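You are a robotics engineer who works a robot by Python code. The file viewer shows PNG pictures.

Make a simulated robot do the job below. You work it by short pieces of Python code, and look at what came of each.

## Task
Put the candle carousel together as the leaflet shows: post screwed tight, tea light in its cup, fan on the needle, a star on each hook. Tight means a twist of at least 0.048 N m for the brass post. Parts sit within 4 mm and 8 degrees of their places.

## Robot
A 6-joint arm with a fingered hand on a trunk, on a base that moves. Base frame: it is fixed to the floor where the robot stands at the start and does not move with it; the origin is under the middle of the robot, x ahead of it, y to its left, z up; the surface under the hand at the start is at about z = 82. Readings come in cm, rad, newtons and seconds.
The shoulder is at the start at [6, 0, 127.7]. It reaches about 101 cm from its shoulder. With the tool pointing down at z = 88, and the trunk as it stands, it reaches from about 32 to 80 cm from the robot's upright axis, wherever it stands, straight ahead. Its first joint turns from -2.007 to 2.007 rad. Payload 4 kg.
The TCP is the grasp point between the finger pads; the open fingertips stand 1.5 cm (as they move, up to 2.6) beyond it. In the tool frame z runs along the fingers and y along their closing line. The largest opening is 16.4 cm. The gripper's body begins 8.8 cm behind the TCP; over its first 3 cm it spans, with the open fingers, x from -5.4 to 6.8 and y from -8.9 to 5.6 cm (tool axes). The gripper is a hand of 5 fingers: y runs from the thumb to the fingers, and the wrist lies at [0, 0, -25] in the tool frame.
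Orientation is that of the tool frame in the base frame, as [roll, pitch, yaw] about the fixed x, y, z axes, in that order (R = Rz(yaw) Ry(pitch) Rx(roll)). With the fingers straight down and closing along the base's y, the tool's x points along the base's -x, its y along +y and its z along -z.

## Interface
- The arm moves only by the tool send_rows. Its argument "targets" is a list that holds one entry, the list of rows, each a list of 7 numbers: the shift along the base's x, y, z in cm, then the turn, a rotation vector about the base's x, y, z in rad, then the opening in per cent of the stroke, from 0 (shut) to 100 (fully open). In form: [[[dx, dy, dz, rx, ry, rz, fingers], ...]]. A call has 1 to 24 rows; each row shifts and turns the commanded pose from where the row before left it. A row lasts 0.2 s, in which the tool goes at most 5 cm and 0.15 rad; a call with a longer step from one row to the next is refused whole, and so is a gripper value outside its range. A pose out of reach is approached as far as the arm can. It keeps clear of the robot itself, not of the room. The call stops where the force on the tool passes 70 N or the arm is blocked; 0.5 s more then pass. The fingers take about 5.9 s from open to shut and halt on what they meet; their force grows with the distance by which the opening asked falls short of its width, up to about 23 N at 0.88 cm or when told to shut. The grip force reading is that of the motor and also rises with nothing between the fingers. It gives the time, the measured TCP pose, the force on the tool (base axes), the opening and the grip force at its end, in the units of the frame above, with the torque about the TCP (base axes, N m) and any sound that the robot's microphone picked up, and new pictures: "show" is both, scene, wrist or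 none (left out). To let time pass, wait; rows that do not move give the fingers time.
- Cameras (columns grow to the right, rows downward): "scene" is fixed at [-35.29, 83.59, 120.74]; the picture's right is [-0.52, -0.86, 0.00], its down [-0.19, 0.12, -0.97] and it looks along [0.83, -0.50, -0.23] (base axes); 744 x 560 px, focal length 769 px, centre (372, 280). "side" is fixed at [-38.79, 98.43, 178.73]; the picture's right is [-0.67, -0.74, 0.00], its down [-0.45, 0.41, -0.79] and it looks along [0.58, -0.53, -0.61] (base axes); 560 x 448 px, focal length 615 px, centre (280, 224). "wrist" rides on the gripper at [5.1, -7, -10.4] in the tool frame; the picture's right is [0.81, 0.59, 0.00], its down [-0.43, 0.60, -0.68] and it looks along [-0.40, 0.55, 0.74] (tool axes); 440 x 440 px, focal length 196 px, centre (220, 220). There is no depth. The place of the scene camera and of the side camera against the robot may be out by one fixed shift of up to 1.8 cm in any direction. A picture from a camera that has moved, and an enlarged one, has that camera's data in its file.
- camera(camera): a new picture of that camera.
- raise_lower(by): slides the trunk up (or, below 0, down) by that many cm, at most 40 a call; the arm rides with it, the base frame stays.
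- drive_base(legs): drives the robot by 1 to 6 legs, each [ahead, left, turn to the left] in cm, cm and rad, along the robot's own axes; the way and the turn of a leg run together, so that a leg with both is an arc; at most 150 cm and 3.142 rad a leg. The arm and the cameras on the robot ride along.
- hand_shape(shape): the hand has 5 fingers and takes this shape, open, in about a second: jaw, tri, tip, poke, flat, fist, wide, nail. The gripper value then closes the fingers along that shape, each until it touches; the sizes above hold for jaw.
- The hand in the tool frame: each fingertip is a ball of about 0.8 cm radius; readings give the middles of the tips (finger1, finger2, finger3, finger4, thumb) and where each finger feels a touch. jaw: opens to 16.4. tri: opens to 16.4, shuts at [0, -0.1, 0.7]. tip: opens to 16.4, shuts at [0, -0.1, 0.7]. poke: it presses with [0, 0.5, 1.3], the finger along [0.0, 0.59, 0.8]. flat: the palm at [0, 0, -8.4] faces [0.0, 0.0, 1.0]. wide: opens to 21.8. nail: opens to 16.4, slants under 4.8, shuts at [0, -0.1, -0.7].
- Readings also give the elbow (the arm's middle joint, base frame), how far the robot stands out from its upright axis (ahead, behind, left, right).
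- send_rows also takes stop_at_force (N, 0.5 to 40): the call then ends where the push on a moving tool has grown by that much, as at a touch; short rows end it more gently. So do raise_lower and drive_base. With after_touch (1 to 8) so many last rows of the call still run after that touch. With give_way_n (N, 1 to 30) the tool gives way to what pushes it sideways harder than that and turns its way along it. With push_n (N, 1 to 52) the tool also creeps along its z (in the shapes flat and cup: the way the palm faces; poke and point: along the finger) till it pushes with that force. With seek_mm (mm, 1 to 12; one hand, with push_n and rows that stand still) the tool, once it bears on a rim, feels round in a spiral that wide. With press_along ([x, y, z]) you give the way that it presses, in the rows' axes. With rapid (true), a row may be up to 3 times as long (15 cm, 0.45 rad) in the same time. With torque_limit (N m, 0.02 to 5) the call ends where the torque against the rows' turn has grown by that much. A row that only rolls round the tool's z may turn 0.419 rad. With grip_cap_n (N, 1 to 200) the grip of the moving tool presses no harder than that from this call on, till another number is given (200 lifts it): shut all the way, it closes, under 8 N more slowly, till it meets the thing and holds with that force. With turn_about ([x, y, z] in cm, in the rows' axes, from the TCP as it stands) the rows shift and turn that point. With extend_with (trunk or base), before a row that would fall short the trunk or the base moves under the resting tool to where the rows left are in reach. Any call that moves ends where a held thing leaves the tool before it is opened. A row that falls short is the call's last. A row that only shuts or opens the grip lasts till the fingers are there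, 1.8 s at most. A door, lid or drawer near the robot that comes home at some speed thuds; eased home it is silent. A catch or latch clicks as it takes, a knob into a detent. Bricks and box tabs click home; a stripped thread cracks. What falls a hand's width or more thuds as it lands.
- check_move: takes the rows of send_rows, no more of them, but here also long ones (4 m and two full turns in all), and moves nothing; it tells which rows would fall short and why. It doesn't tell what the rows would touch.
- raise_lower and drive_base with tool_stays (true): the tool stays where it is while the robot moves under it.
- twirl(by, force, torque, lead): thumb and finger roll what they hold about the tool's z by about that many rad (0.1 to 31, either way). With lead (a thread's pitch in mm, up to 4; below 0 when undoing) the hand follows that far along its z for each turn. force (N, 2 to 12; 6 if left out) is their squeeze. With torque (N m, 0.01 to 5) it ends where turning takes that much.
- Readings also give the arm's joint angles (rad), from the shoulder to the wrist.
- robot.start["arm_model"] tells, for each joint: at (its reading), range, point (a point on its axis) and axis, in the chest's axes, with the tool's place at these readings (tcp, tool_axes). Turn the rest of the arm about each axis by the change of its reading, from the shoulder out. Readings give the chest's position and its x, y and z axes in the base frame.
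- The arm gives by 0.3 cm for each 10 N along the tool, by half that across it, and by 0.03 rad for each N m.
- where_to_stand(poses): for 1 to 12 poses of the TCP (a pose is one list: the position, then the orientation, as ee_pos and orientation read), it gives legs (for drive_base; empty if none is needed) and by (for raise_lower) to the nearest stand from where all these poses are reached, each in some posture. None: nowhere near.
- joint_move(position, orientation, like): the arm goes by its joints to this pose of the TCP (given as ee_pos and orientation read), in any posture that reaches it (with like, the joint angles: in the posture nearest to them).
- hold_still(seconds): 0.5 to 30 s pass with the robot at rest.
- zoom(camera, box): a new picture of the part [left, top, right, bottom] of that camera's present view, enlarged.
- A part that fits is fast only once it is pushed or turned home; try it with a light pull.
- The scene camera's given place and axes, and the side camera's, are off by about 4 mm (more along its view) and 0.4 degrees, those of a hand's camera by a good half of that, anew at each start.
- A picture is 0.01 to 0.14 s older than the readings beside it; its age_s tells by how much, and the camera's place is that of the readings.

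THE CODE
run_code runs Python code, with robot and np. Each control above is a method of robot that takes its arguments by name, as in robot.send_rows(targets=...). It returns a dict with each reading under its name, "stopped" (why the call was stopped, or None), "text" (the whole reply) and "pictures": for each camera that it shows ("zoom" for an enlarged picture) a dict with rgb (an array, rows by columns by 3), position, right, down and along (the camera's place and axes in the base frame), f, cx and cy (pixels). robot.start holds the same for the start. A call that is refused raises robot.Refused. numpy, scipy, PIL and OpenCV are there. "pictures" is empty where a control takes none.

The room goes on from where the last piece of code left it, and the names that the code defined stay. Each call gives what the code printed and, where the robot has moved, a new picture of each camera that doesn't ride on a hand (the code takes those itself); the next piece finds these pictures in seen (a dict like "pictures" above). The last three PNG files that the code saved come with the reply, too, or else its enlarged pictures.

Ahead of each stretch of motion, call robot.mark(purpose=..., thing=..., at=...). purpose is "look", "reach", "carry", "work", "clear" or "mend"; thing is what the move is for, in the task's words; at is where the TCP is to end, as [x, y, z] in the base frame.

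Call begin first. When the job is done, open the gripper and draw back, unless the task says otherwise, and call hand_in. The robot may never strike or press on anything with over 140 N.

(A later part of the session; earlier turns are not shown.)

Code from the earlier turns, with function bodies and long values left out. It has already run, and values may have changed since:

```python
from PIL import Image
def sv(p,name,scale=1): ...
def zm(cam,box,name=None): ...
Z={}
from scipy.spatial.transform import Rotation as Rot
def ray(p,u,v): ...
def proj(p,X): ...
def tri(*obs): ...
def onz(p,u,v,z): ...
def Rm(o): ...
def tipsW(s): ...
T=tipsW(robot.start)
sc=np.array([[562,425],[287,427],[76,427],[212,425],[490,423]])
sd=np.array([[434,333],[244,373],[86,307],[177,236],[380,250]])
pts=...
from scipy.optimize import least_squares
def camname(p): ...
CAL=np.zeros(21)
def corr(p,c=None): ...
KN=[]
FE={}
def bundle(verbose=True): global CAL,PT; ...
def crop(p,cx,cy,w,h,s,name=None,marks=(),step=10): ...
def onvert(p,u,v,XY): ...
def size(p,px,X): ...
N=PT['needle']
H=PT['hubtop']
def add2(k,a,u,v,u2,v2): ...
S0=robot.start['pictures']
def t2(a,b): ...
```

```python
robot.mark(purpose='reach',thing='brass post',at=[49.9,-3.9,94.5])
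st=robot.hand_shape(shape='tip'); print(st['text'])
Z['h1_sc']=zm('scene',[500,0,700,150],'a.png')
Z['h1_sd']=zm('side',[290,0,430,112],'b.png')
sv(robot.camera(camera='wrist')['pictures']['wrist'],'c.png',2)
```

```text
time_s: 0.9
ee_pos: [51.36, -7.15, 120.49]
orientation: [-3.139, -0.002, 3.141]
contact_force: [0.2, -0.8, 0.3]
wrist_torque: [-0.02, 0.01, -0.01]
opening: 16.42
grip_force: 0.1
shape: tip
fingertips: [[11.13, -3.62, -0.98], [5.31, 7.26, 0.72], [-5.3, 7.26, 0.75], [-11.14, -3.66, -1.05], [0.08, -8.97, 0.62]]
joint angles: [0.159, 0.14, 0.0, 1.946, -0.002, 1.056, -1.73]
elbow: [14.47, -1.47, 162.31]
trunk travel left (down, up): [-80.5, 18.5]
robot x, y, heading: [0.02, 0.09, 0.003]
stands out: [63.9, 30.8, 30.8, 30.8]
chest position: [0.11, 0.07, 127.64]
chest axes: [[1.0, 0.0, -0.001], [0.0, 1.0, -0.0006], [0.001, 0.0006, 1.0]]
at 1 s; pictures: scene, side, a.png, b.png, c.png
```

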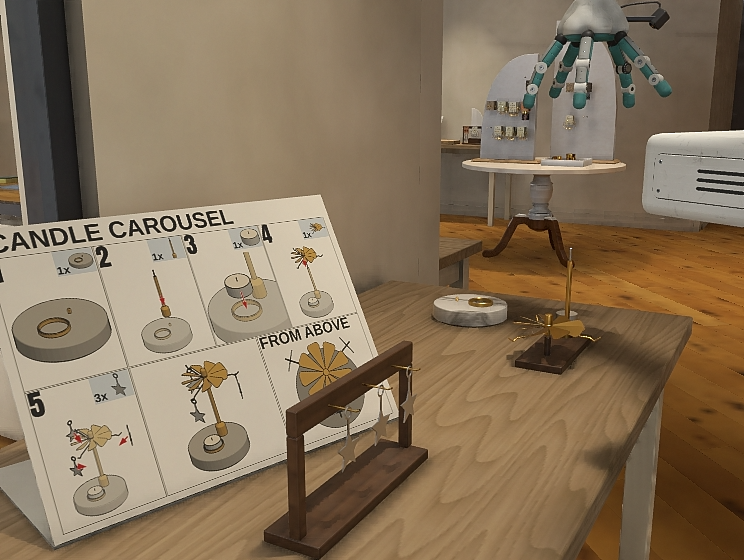

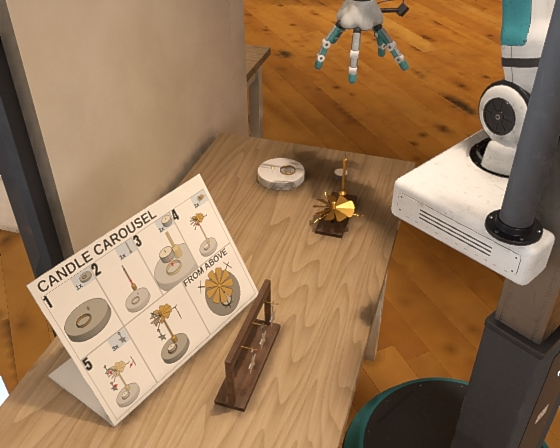

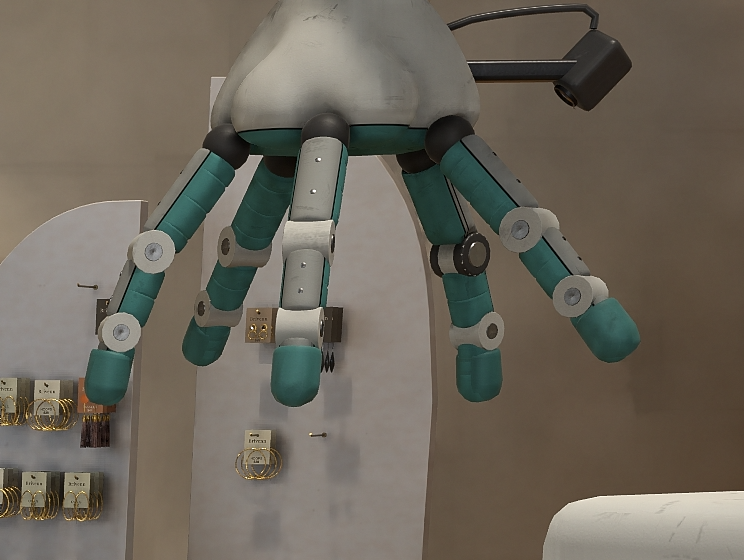

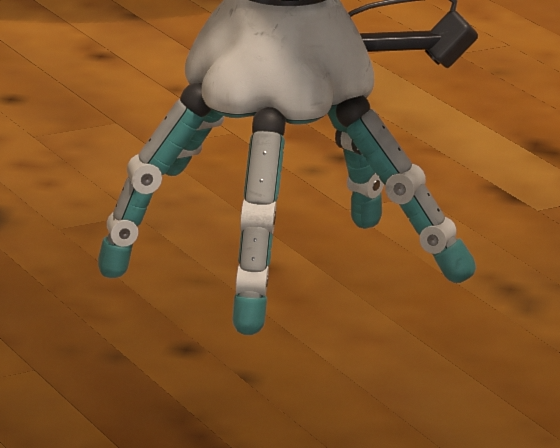

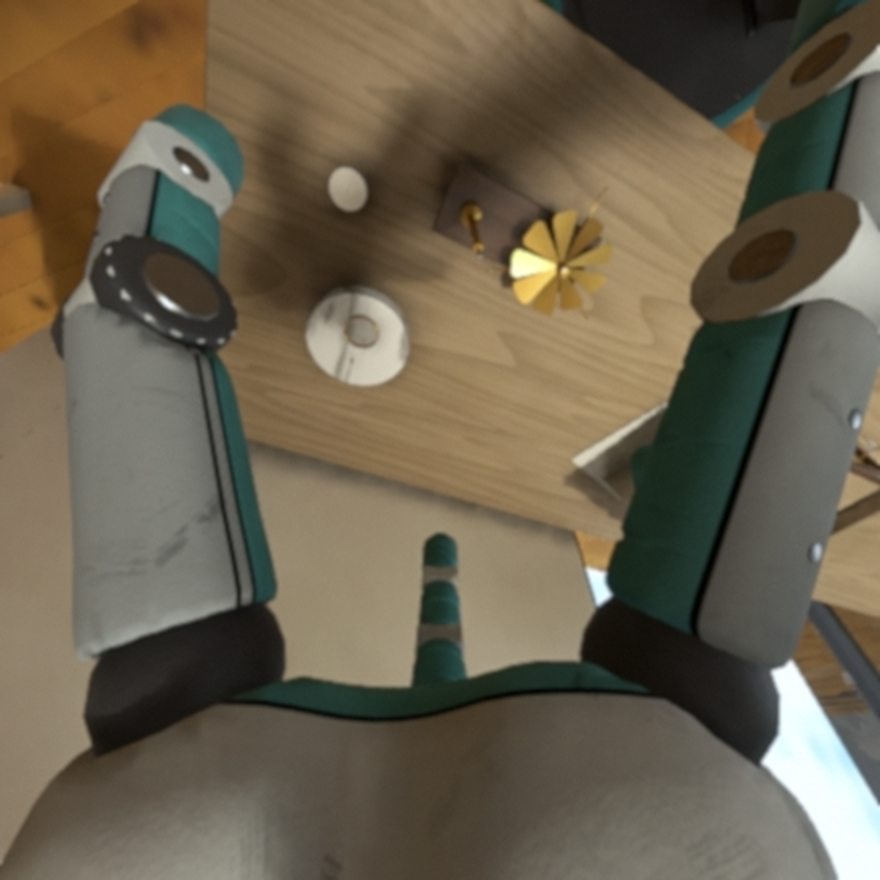

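```python
from scipy.interpolate import PchipInterpolator
from scipy.spatial.transform import Slerp
R0=np.diag([-1.,1,-1])
def Ry(yaw,tilt=0):
    # yaw about base z (deg); tilt>0: fingers point toward the yaw direction, wrist leans back
    return Rot.from_euler('z',yaw,degrees=True).as_matrix()@Rot.from_euler('y',-tilt,degrees=True).as_matrix()@R0
CP=np.array([51.365,-7.17,120.48]);CR=Rm([-3.140,-0.002,3.141]);CG=100.
def brief(s):
    print({k:s[k] for k in s if k in('stopped','time_s','ee_pos','orientation','contact_force','wrist_torque','opening','grip_force','fingertips','joint angles')})
    known=('time_s','ee_pos','orientation','contact_force:','wrist_torque','opening','grip_force','shape','fingertips','joint angles','elbow','trunk travel','robot x','stands out','chest')
    for l in s['text'].split('\n'):
        if not l.startswith(known): print('  >',l)
def plan(way,R=None,g=None,n=12,gspan=(0,1),rspan=(0,1),ease=True):
    P=np.array([CP]+[np.array(w,float) for w in way]);d=np.r_[0,np.cumsum(np.maximum(np.linalg.norm(np.diff(P,axis=0),axis=1),1e-6)**0.7)];d/=d[-1]
    f=PchipInterpolator(d,P);R=CR if R is None else R;g=CG if g is None else g
    rv=Rot.from_matrix(R@CR.T).as_rotvec()
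    t=np.linspace(0,1,n+1);s=0.5*t+0.5*(3*t**2-2*t**3) if ease else t
    a=np.clip((t-rspan[0])/(rspan[1]-rspan[0]),0,1);a=0.6*a+0.4*(3*a**2-2*a**3)
    b=np.clip((t-gspan[0])/(gspan[1]-gspan[0]),0,1)
    Q=f(s)
    return [[*map(float,Q[i+1]-Q[i]),*map(float,rv*(a[i+1]-a[i])),float(CG+(g-CG)*b[i+1])] for i in range(n)]
LOG=[]
def send(rows,quiet=False,**kw):
    global CP,CR,CG,st
    st=robot.send_rows(targets=[rows],**kw)
    for r in rows: CP=CP+r[:3];CR=Rot.from_rotvec(r[3:6]).as_matrix()@CR
    CG=rows[-1][6]
    if st['stopped'] or 'push_n' in kw or 'give_way_n' in kw or 'turn_about' in kw: CP=np.array(st['ee_pos'],float)
    LOG.append({k:v for k,v in st.items() if k!='pictures'})
    if not quiet: brief(st);print('cmd',CP,'err',np.array(st['ee_pos'])-CP,Rot.from_matrix(Rm(st['orientation'])@CR.T).as_rotvec())
    return st
def go(way,R=None,g=None,n=12,gspan=(0,1),rspan=(0,1),**kw): return send(plan(way,R,g,n,gspan,rspan),**kw)
robot.mark(purpose='reach',thing='brass post',at=[49.9,-3.88,94.5])
go([[49.9,-3.88,105],[49.9,-3.88,100.3]],R0,16,n=24)
Z['h2_sc']=zm('scene',[510,180,634,273],'a.png')
Z['h2_sd']=zm('side',[300,95,393,170],'b.png')
Z['h2_w']=robot.camera(camera='wrist')['pictures']['wrist'];sv(Z['h2_w'],'c.png',2); ST2=st
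```

```text
{'stopped': None, 'time_s': 6.9, 'ee_pos': [49.82, -3.86, 100.27], 'orientation': [-3.139, -0.002, 3.141], 'contact_force': [0.8, -0.1, -0.3], 'wrist_torque': [0.0, -0.02, 0.05], 'opening': 2.53, 'grip_force': 0.0, 'fingertips': [[11.11, -3.63, -0.86], [1.21, 1.72, 0.64], [-1.15, 1.7, 0.64], [-11.13, -3.58, -0.91], [-0.01, -2.02, 0.6]], 'joint angles': [0.093, 0.457, 0.0, 2.122, -0.002, 0.562, -1.662]}
  > joints allow a turn about the tool's z of: [4.538, -1.222]
cmd [ 49.9   -3.88 100.3 ] err [-0.08  0.02 -0.03] [-0.003  0.002 -0.001]
at 7 s; pictures: scene, side, a.png, b.png, c.png
```

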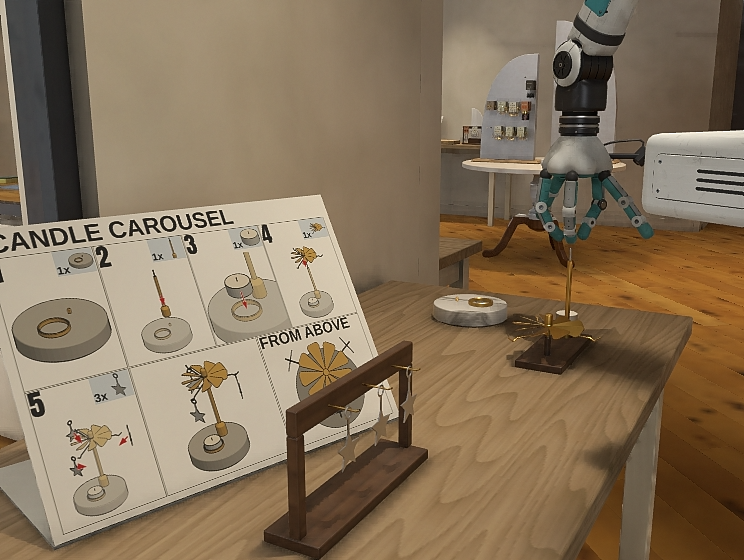

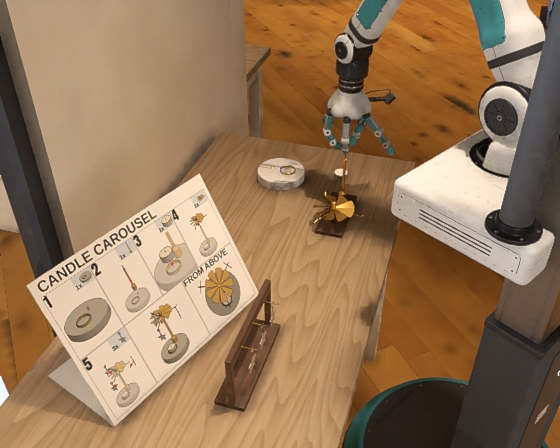

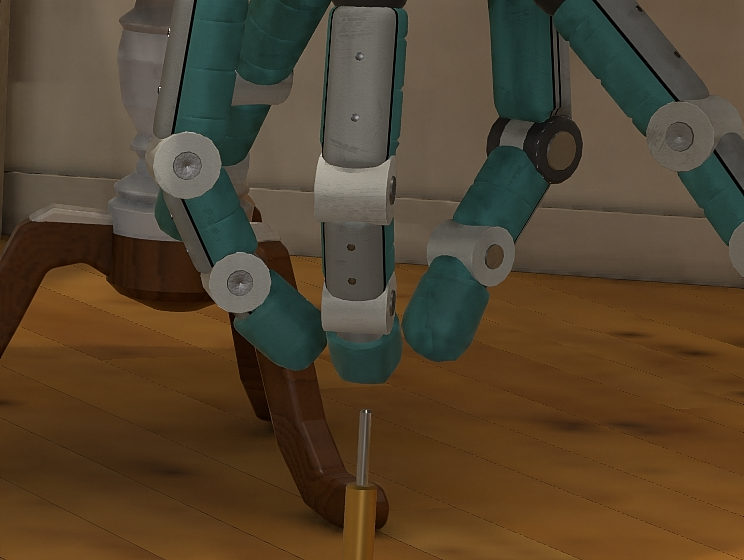

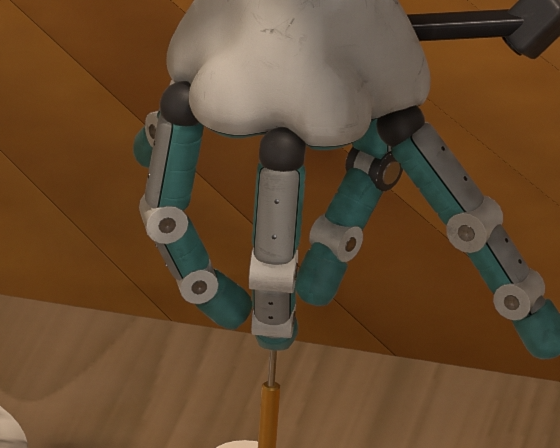

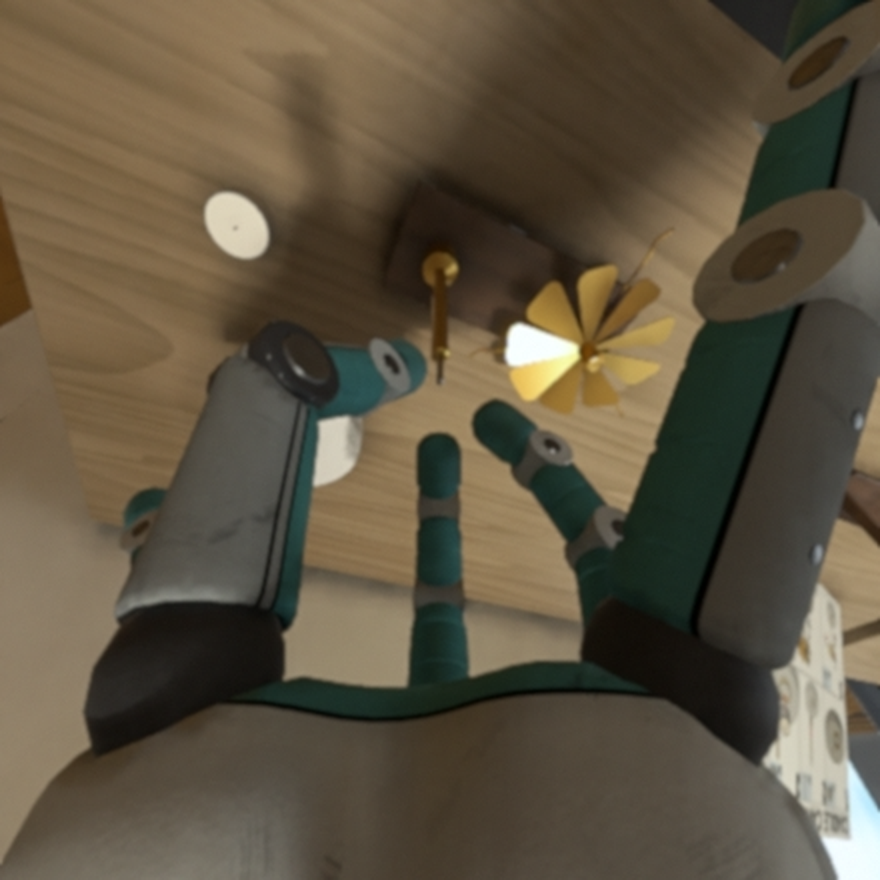

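```python
def ov(p,Xs,name,s=2):
    from PIL import ImageDraw
    im=Image.fromarray(np.asarray(p['rgb']).astype(np.uint8));im=im.resize((im.width*s,im.height*s),Image.BICUBIC);d=ImageDraw.Draw(im)
    for X in Xs:
        a,b=proj(corr(p),X)*s;d.ellipse([a-1.5,b-1.5,a+1.5,b+1.5],fill=(255,0,0))
    im.save(name)
T=tipsW(st)
Z['w2a']=zm('wrist',[160,120,280,240]);ov(Z['w2a'],list(T)+[PT['needle'],PT['shafttop'],PT['hookB']],'a.png')
Z['w2b']=zm('wrist',[230,105,340,215]);ov(Z['w2b'],[PT[k] for k in['hubtop','hookR','hookL','hookB']],'b.png')
Z['w2c']=zm('wrist',[80,75,154,149]);ov(Z['w2c'],[PT['tea']],'c.png')
print(proj(corr(Z['h2_sc']),T),proj(corr(Z['h2_sd']),T))
```

```text
[[820.208 328.729]
 [357.414 350.126]
 [291.567 336.589]
 [178.358 213.655]
 [427.817 328.25 ]] [[544.508 344.606]
 [271.083 330.663]
 [229.837 309.21 ]
 [148.738 151.93 ]
 [310.471 287.93 ]]
at 7 s; pictures: a.png, b.png, c.png
```

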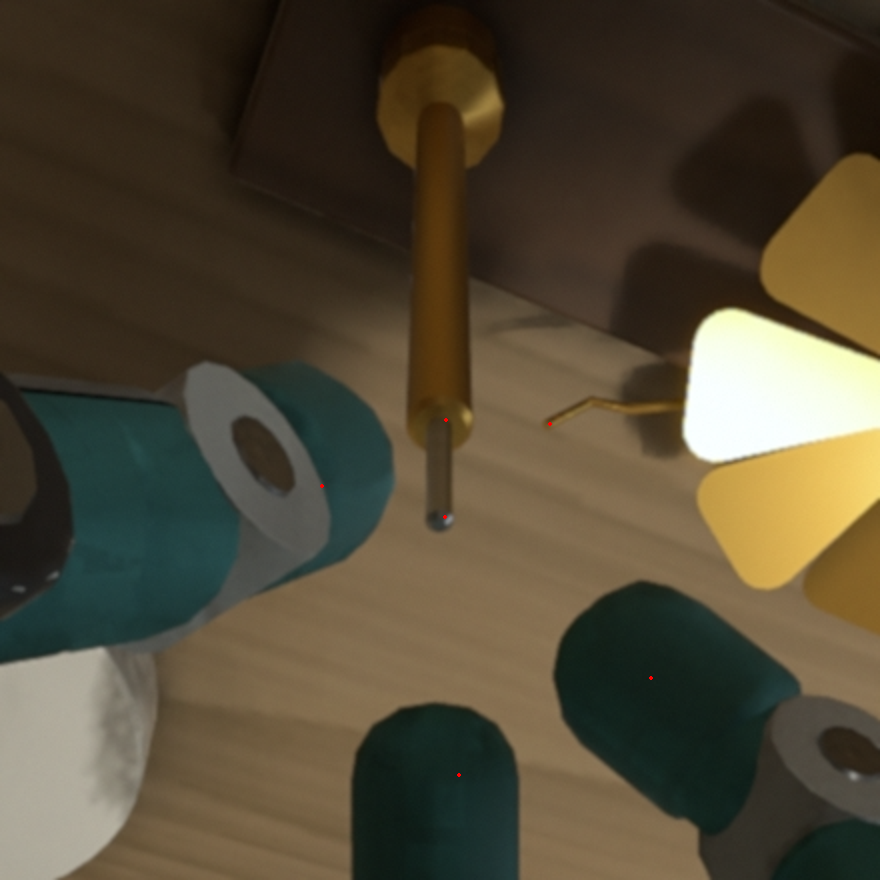

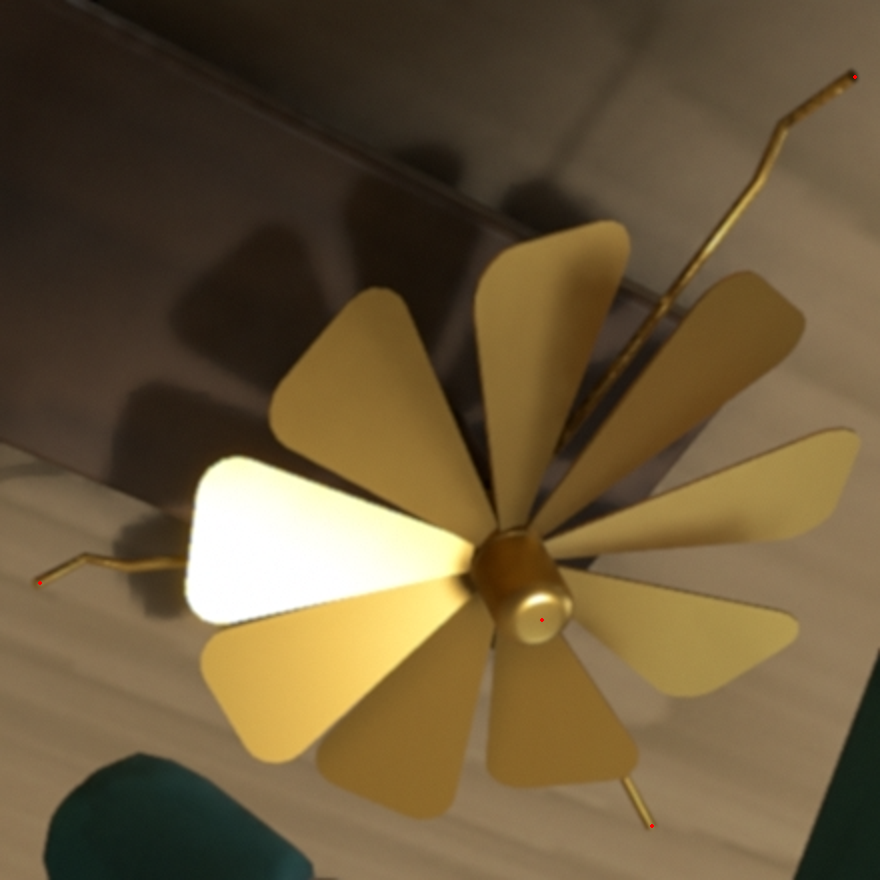

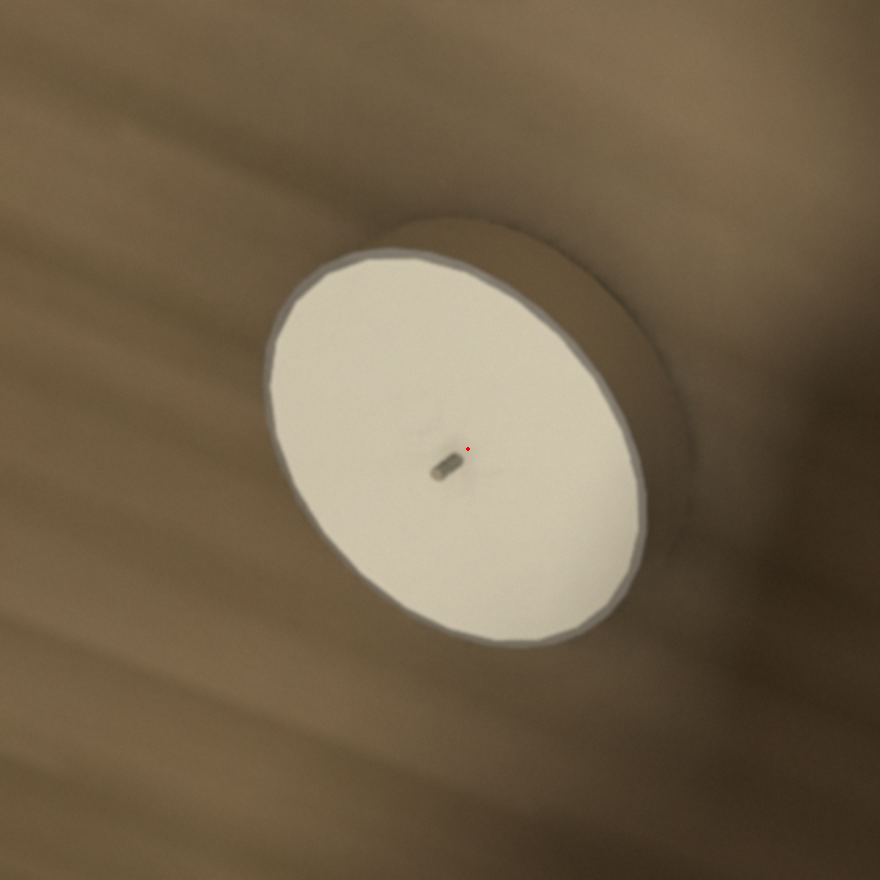

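```python
for i,uv in zip([1,2,4],[(634,668),(436,780),(304,474)]): KN.append((Z['w2a'],uv[0]/2,uv[1]/2,T[i],0.06))
for i,uv in zip([1,2,4],[(365,350),(295,338),(436,329)]): KN.append((Z['h2_sc'],*uv,T[i],0.08))
for i,uv in zip([0,1,2,4],[(547,340),(276,330),(233,310),(316,286)]): KN.append((Z['h2_sd'],*uv,T[i],0.1))
FE['needle'].append((Z['w2a'],220,259.5,2));FE['shafttop'].append((Z['w2a'],220,212.5,2))
FE['hookB'].append((Z['w2b'],19.5,291,1.7));FE['hookR'].append((Z['w2b'],426.5,37.5,1.7));FE['hookL'].append((Z['w2b'],325,412.5,1.7))
FE['vR'].append((Z['w2b'],391.5,62.5,1.7));FE['kR'].append((Z['w2b'],380,89.5,1.7));FE['hubtop'].append((Z['w2b'],270,309,1.7))
FE['tea'].append((Z['w2c'],228.5,229.5,2.2))
bundle(False);print(CAL)
for k in ['stud','cup','needle','shafttop','hubtop','tea','hookR','hookL','hookB','vR','kR','r1','r2','r3']: print(k,PT[k],[np.round(proj(corr(p),PT[k])-[u,v],1).tolist() for p,u,v,s in FE[k]])
print([np.round(proj(corr(p),X)-[u,v],1).tolist() for p,u,v,X,s in KN])
```

```text
[ 0.18   0.061 -0.653  0.163 -0.09  -0.202 -0.002 -0.002  0.004 -0.181
  0.103  0.33   0.003 -0.004  0.003  0.262  0.007  0.389 -0.002 -0.004
  0.001]
stud [72.007  1.399 85.759] [[-0.2, -0.2], [0.7, 0.8], [-0.2, 0.2]]
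cup [68.057 -0.892 85.612] [[0.4, 0.6], [0.9, -0.2], [-0.2, 1.9]]
needle [49.892 -3.692 97.708] [[-0.1, 0.0], [-0.7, -0.3], [0.1, -0.6], [0.2, 0.3]]
shafttop [49.88  -3.691 95.723] [[-0.4, -0.1], [-0.3, -0.3], [-0.0, -0.3], [0.7, -0.9]]
hubtop [44.665  5.35  89.675] [[0.7, 0.3], [-0.3, 0.2], [-0.1, -0.1], [-0.2, 1.2]]
tea [ 58.894 -12.758  83.721] [[-0.5, 0.1], [-0.2, -1.7], [-0.3, 0.5], [1.1, -1.8]]
hookR [38.036  1.532 87.178] [[0.1, 0.3], [1.1, -0.4], [-0.1, 0.2], [-0.1, 0.8]]
hookL [44.664 12.979 87.178] [[0.0, 0.2], [0.6, 0.1], [-0.2, 0.1], [-0.0, 1.3]]
hookB [51.264  1.549 87.248] [[0.2, 0.2], [-0.5, -0.2], [0.4, -0.6], [-0.6, 1.5]]
vR [38.821  1.938 86.536] [[0.3, -0.7], [-0.9, 1.2], [-0.3, -0.8], [-0.0, 0.0]]
kR [39.395  2.284 86.909] [[0.9, -0.4], [-1.3, 0.8], [-0.4, 0.2]]
r1 [19.205 53.37  93.883] [[-0.0, 0.0], [0.0, -0.0]]
r2 [22.216 48.178 93.855] [[0.1, -0.0], [-0.1, 0.0]]
r3 [25.219 42.998 93.825] [[-0.2, 0.0], [0.2, -0.1]]
[[-2.0, -0.1], [-2.6, 0.2], [0.9, -0.0], [0.6, -0.8], [1.7, 1.2], [1.1, 0.6], [1.7, 0.5], [2.0, -0.4], [2.1, -0.9], [1.5, -0.6], [0.7, 1.3], [3.6, -5.5], [-1.6, 0.7], [-3.5, -0.0], [0.7, -1.3], [-4.2, -1.0], [-0.5, 2.8], [-2.6, -0.4], [-0.8, -1.7], [-3.2, 0.8]]
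at 7 s; pictures: none, as the robot has not moved
```

```python
robot.mark(purpose='reach',thing='brass post',at=[49.92,-3.72,94.6])
rows=plan([[49.92,-3.72,98],[49.92,-3.72,94.6]],R0,11,n=7)+[[0,0,0,0,0,0,0]]*3
send(rows,grip_cap_n=10)
Z['h3_sc']=zm('scene',[505,230,629,323],'a.png')
Z['h3_sd']=zm('side',[297,140,390,215],'b.png')
Z['w3']=zm('wrist',[160,120,280,240]);ov(Z['w3'],list(tipsW(st))+[PT['needle'],PT['shafttop']],'c.png')
```

```text
{'stopped': None, 'time_s': 10.5, 'ee_pos': [49.91, -3.64, 94.56], 'orientation': [-3.139, -0.002, 3.141], 'contact_force': [-0.4, 0.1, -0.2], 'wrist_torque': [0.0, -0.01, 0.04], 'opening': 0.26, 'grip_force': 10.1, 'fingertips': [[10.02, -3.18, 0.0], [0.53, 0.83, 0.69], [-0.54, 0.83, 0.63], [-10.03, -3.17, 0.03], [0.04, -0.9, 0.67]], 'joint angles': [0.087, 0.6, 0.0, 2.1, -0.002, 0.442, -1.656]}
  > mean force: [0.27, -0.03, 0.2]
  > touch: [-, [0.24, 0.4, 0.69], [-0.25, 0.32, 0.73], -, [-0.03, -0.35, 0.74]]
  > joints allow a turn about the tool's z of: [4.538, -1.222]
cmd [49.92 -3.72 94.6 ] err [-0.01  0.08 -0.04] [-0.003  0.002 -0.001]
at 11 s; pictures: scene, side, a.png, b.png, c.png
```

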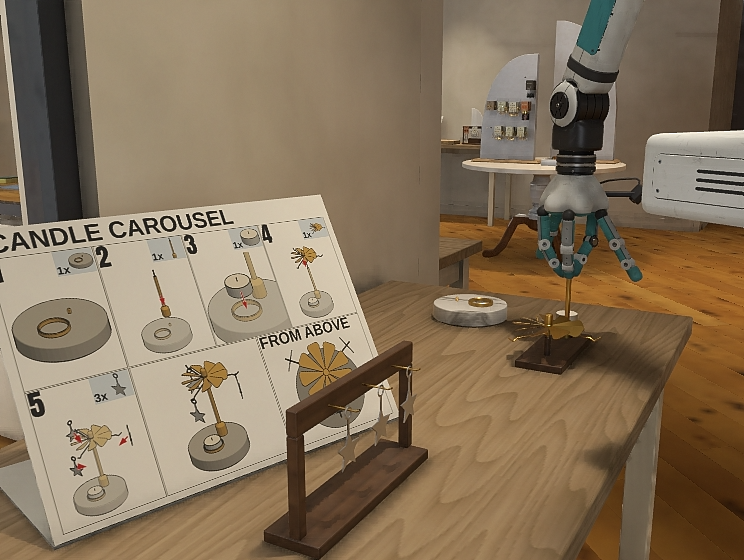

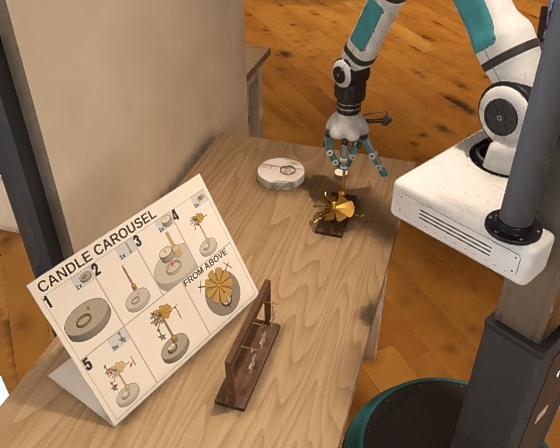

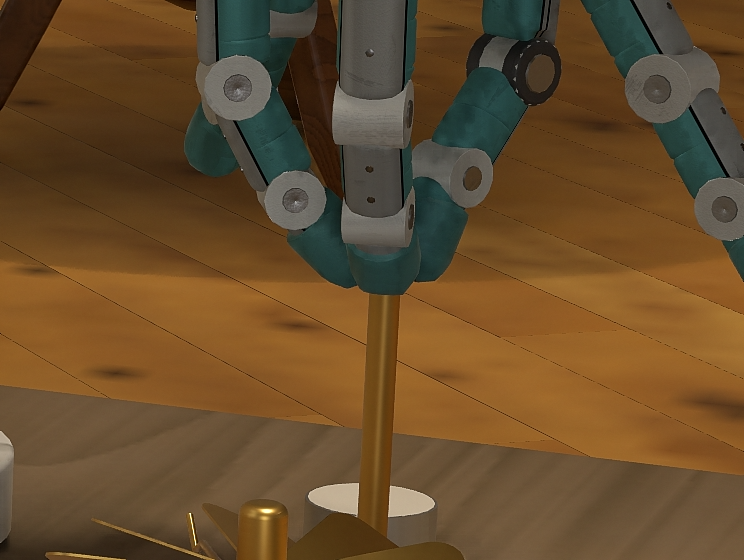

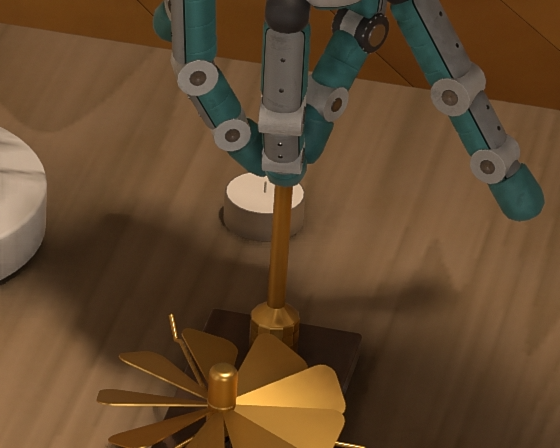

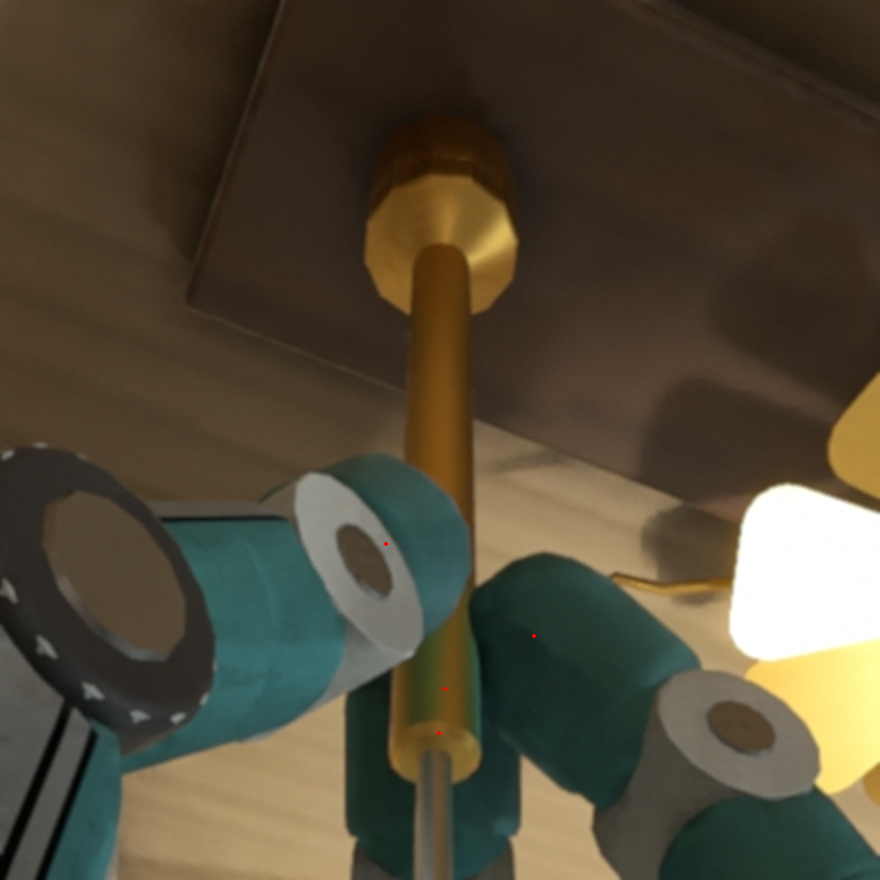

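```python
robot.mark(purpose='carry',thing='brass post',at=[72.0,1.36,96.6])
go([[49.92,-3.72,97.3],[53,-3,99.6],[68.5,0.6,99.8],[72.0,1.36,98.6],[72.0,1.36,97.7]],R0,0,n=22)
Z['p4_sc']=zm('scene',[400,225,524,318],'a.png')
Z['p4_sd']=zm('side',[230,110,323,185]);sv(Z['p4_sd'],'b.png',2)
Z['w4']=zm('wrist',[160,115,280,235]);ov(Z['w4'],[PT['stud'],PT['cup']],'c.png');ST4=st
```

```text
{'stopped': None, 'time_s': 15.2, 'ee_pos': [71.92, 1.13, 97.84], 'orientation': [-3.14, 0.005, -3.14], 'contact_force': [0.6, 0.7, -1.2], 'wrist_torque': [0.02, 0.04, 0.02], 'opening': 0.21, 'grip_force': 9.8, 'fingertips': [[9.37, -3.02, 0.44], [0.53, 0.83, 0.69], [-0.54, 0.83, 0.63], [-9.4, -2.99, 0.35], [0.04, -0.9, 0.67]], 'joint angles': [-0.017, 0.963, 0.0, 1.267, 0.0, 0.904, -1.553]}
  > touch: [-, [0.25, 0.37, 0.66], [-0.22, 0.42, 0.68], -, [-0.01, -0.28, 0.77]]
  > joints allow a turn about the tool's z of: [4.538, -1.396]
cmd [72.    1.36 97.7 ] err [-0.08 -0.23  0.14] [-0.002 -0.005  0.002]
at 15 s; pictures: scene, side, a.png, b.png, c.png
```

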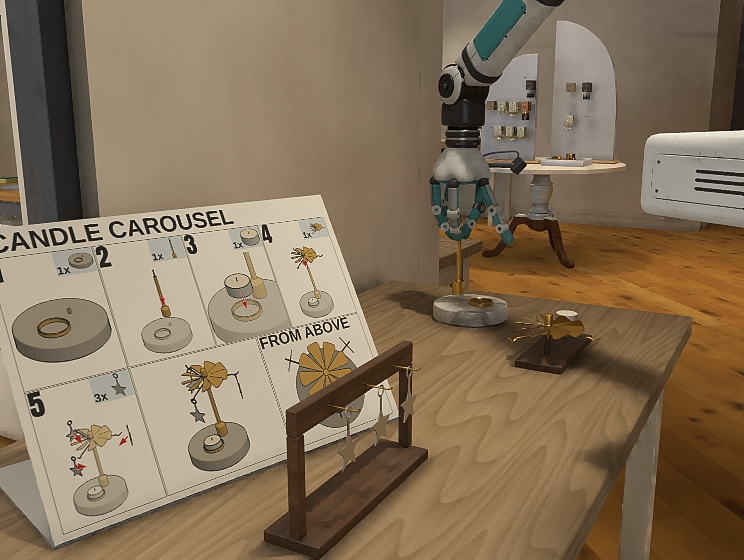

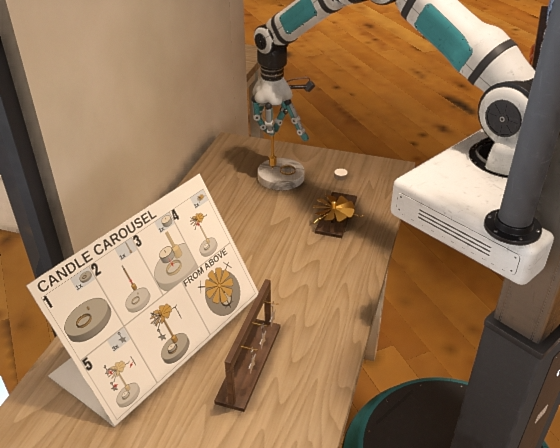

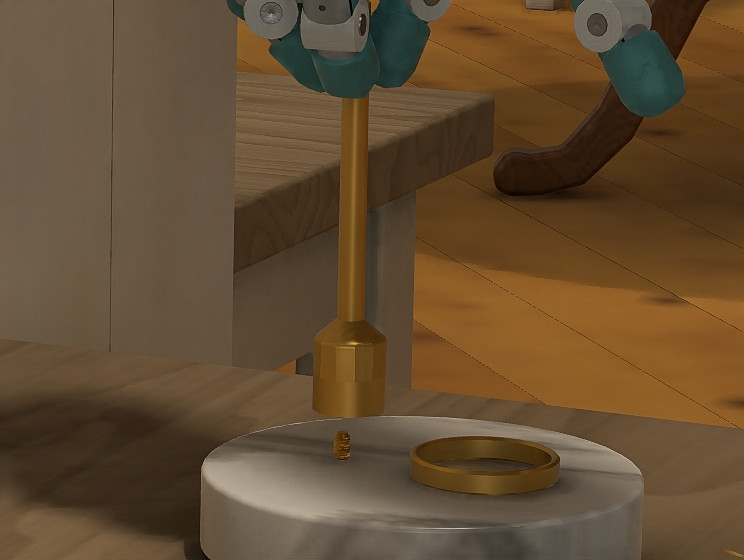

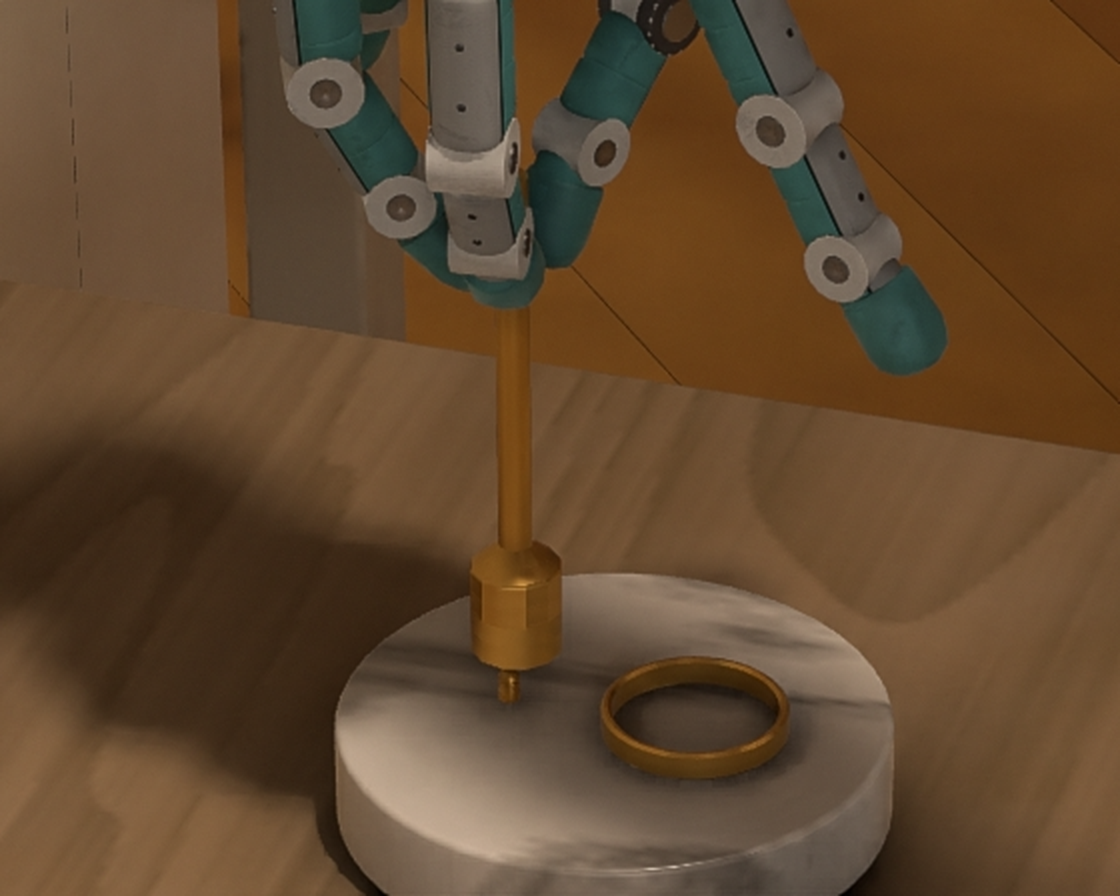

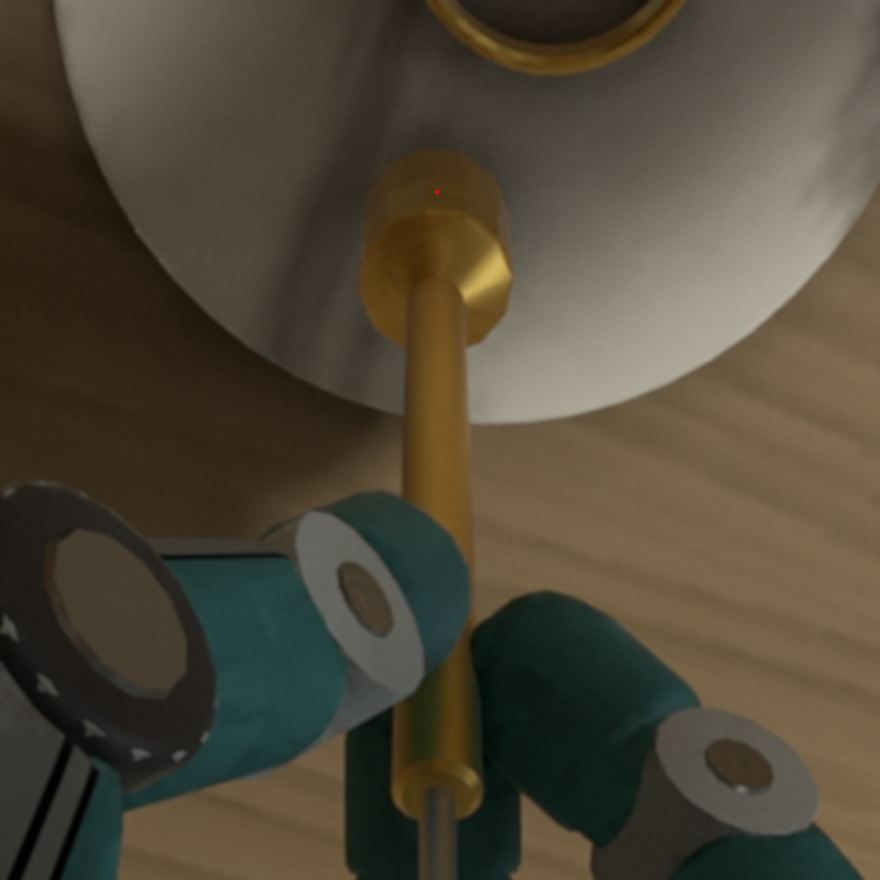

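```python
def circ(C,r,n=24,R=np.eye(3)): return [np.array(C)+R@[r*np.cos(a),r*np.sin(a),0] for a in np.linspace(0,2*np.pi,n,endpoint=False)]
Z['w4b']=zm('wrist',[190,85,280,175])
F,e=tri((corr(Z['p4_sc']),348.2,407),(corr(Z['p4_sd']),258.3,322),(corr(Z['w4']),218.5,110));print(F,e,PT['stud'])
F2,e=tri((corr(Z['p4_sc']),350,338),(corr(Z['p4_sd']),258,282),(corr(Z['w4']),218.3,140.5));print(F2,e)
ov(Z['w4b'],circ(PT['cup'],2.22)+circ(PT['cup'],1.97)+circ(F,1.08)+circ(F2,1.08),'a.png')
ov(Z['p4_sc'],circ(PT['cup'],2.22)+circ(F,1.08)+circ(F2,1.08)+[PT['stud']],'b.png')
ov(Z['p4_sd'],circ(PT['cup'],2.22)+circ(F,1.08)+circ(F2,1.08)+[PT['stud']],'c.png')
```

```text
[71.929  1.365 86.557] [0.102 0.079 0.171] [72.007  1.399 85.759]
[71.919  1.357 88.709] [0.105 0.064 0.168]
at 15 s; pictures: a.png, b.png, c.png
```

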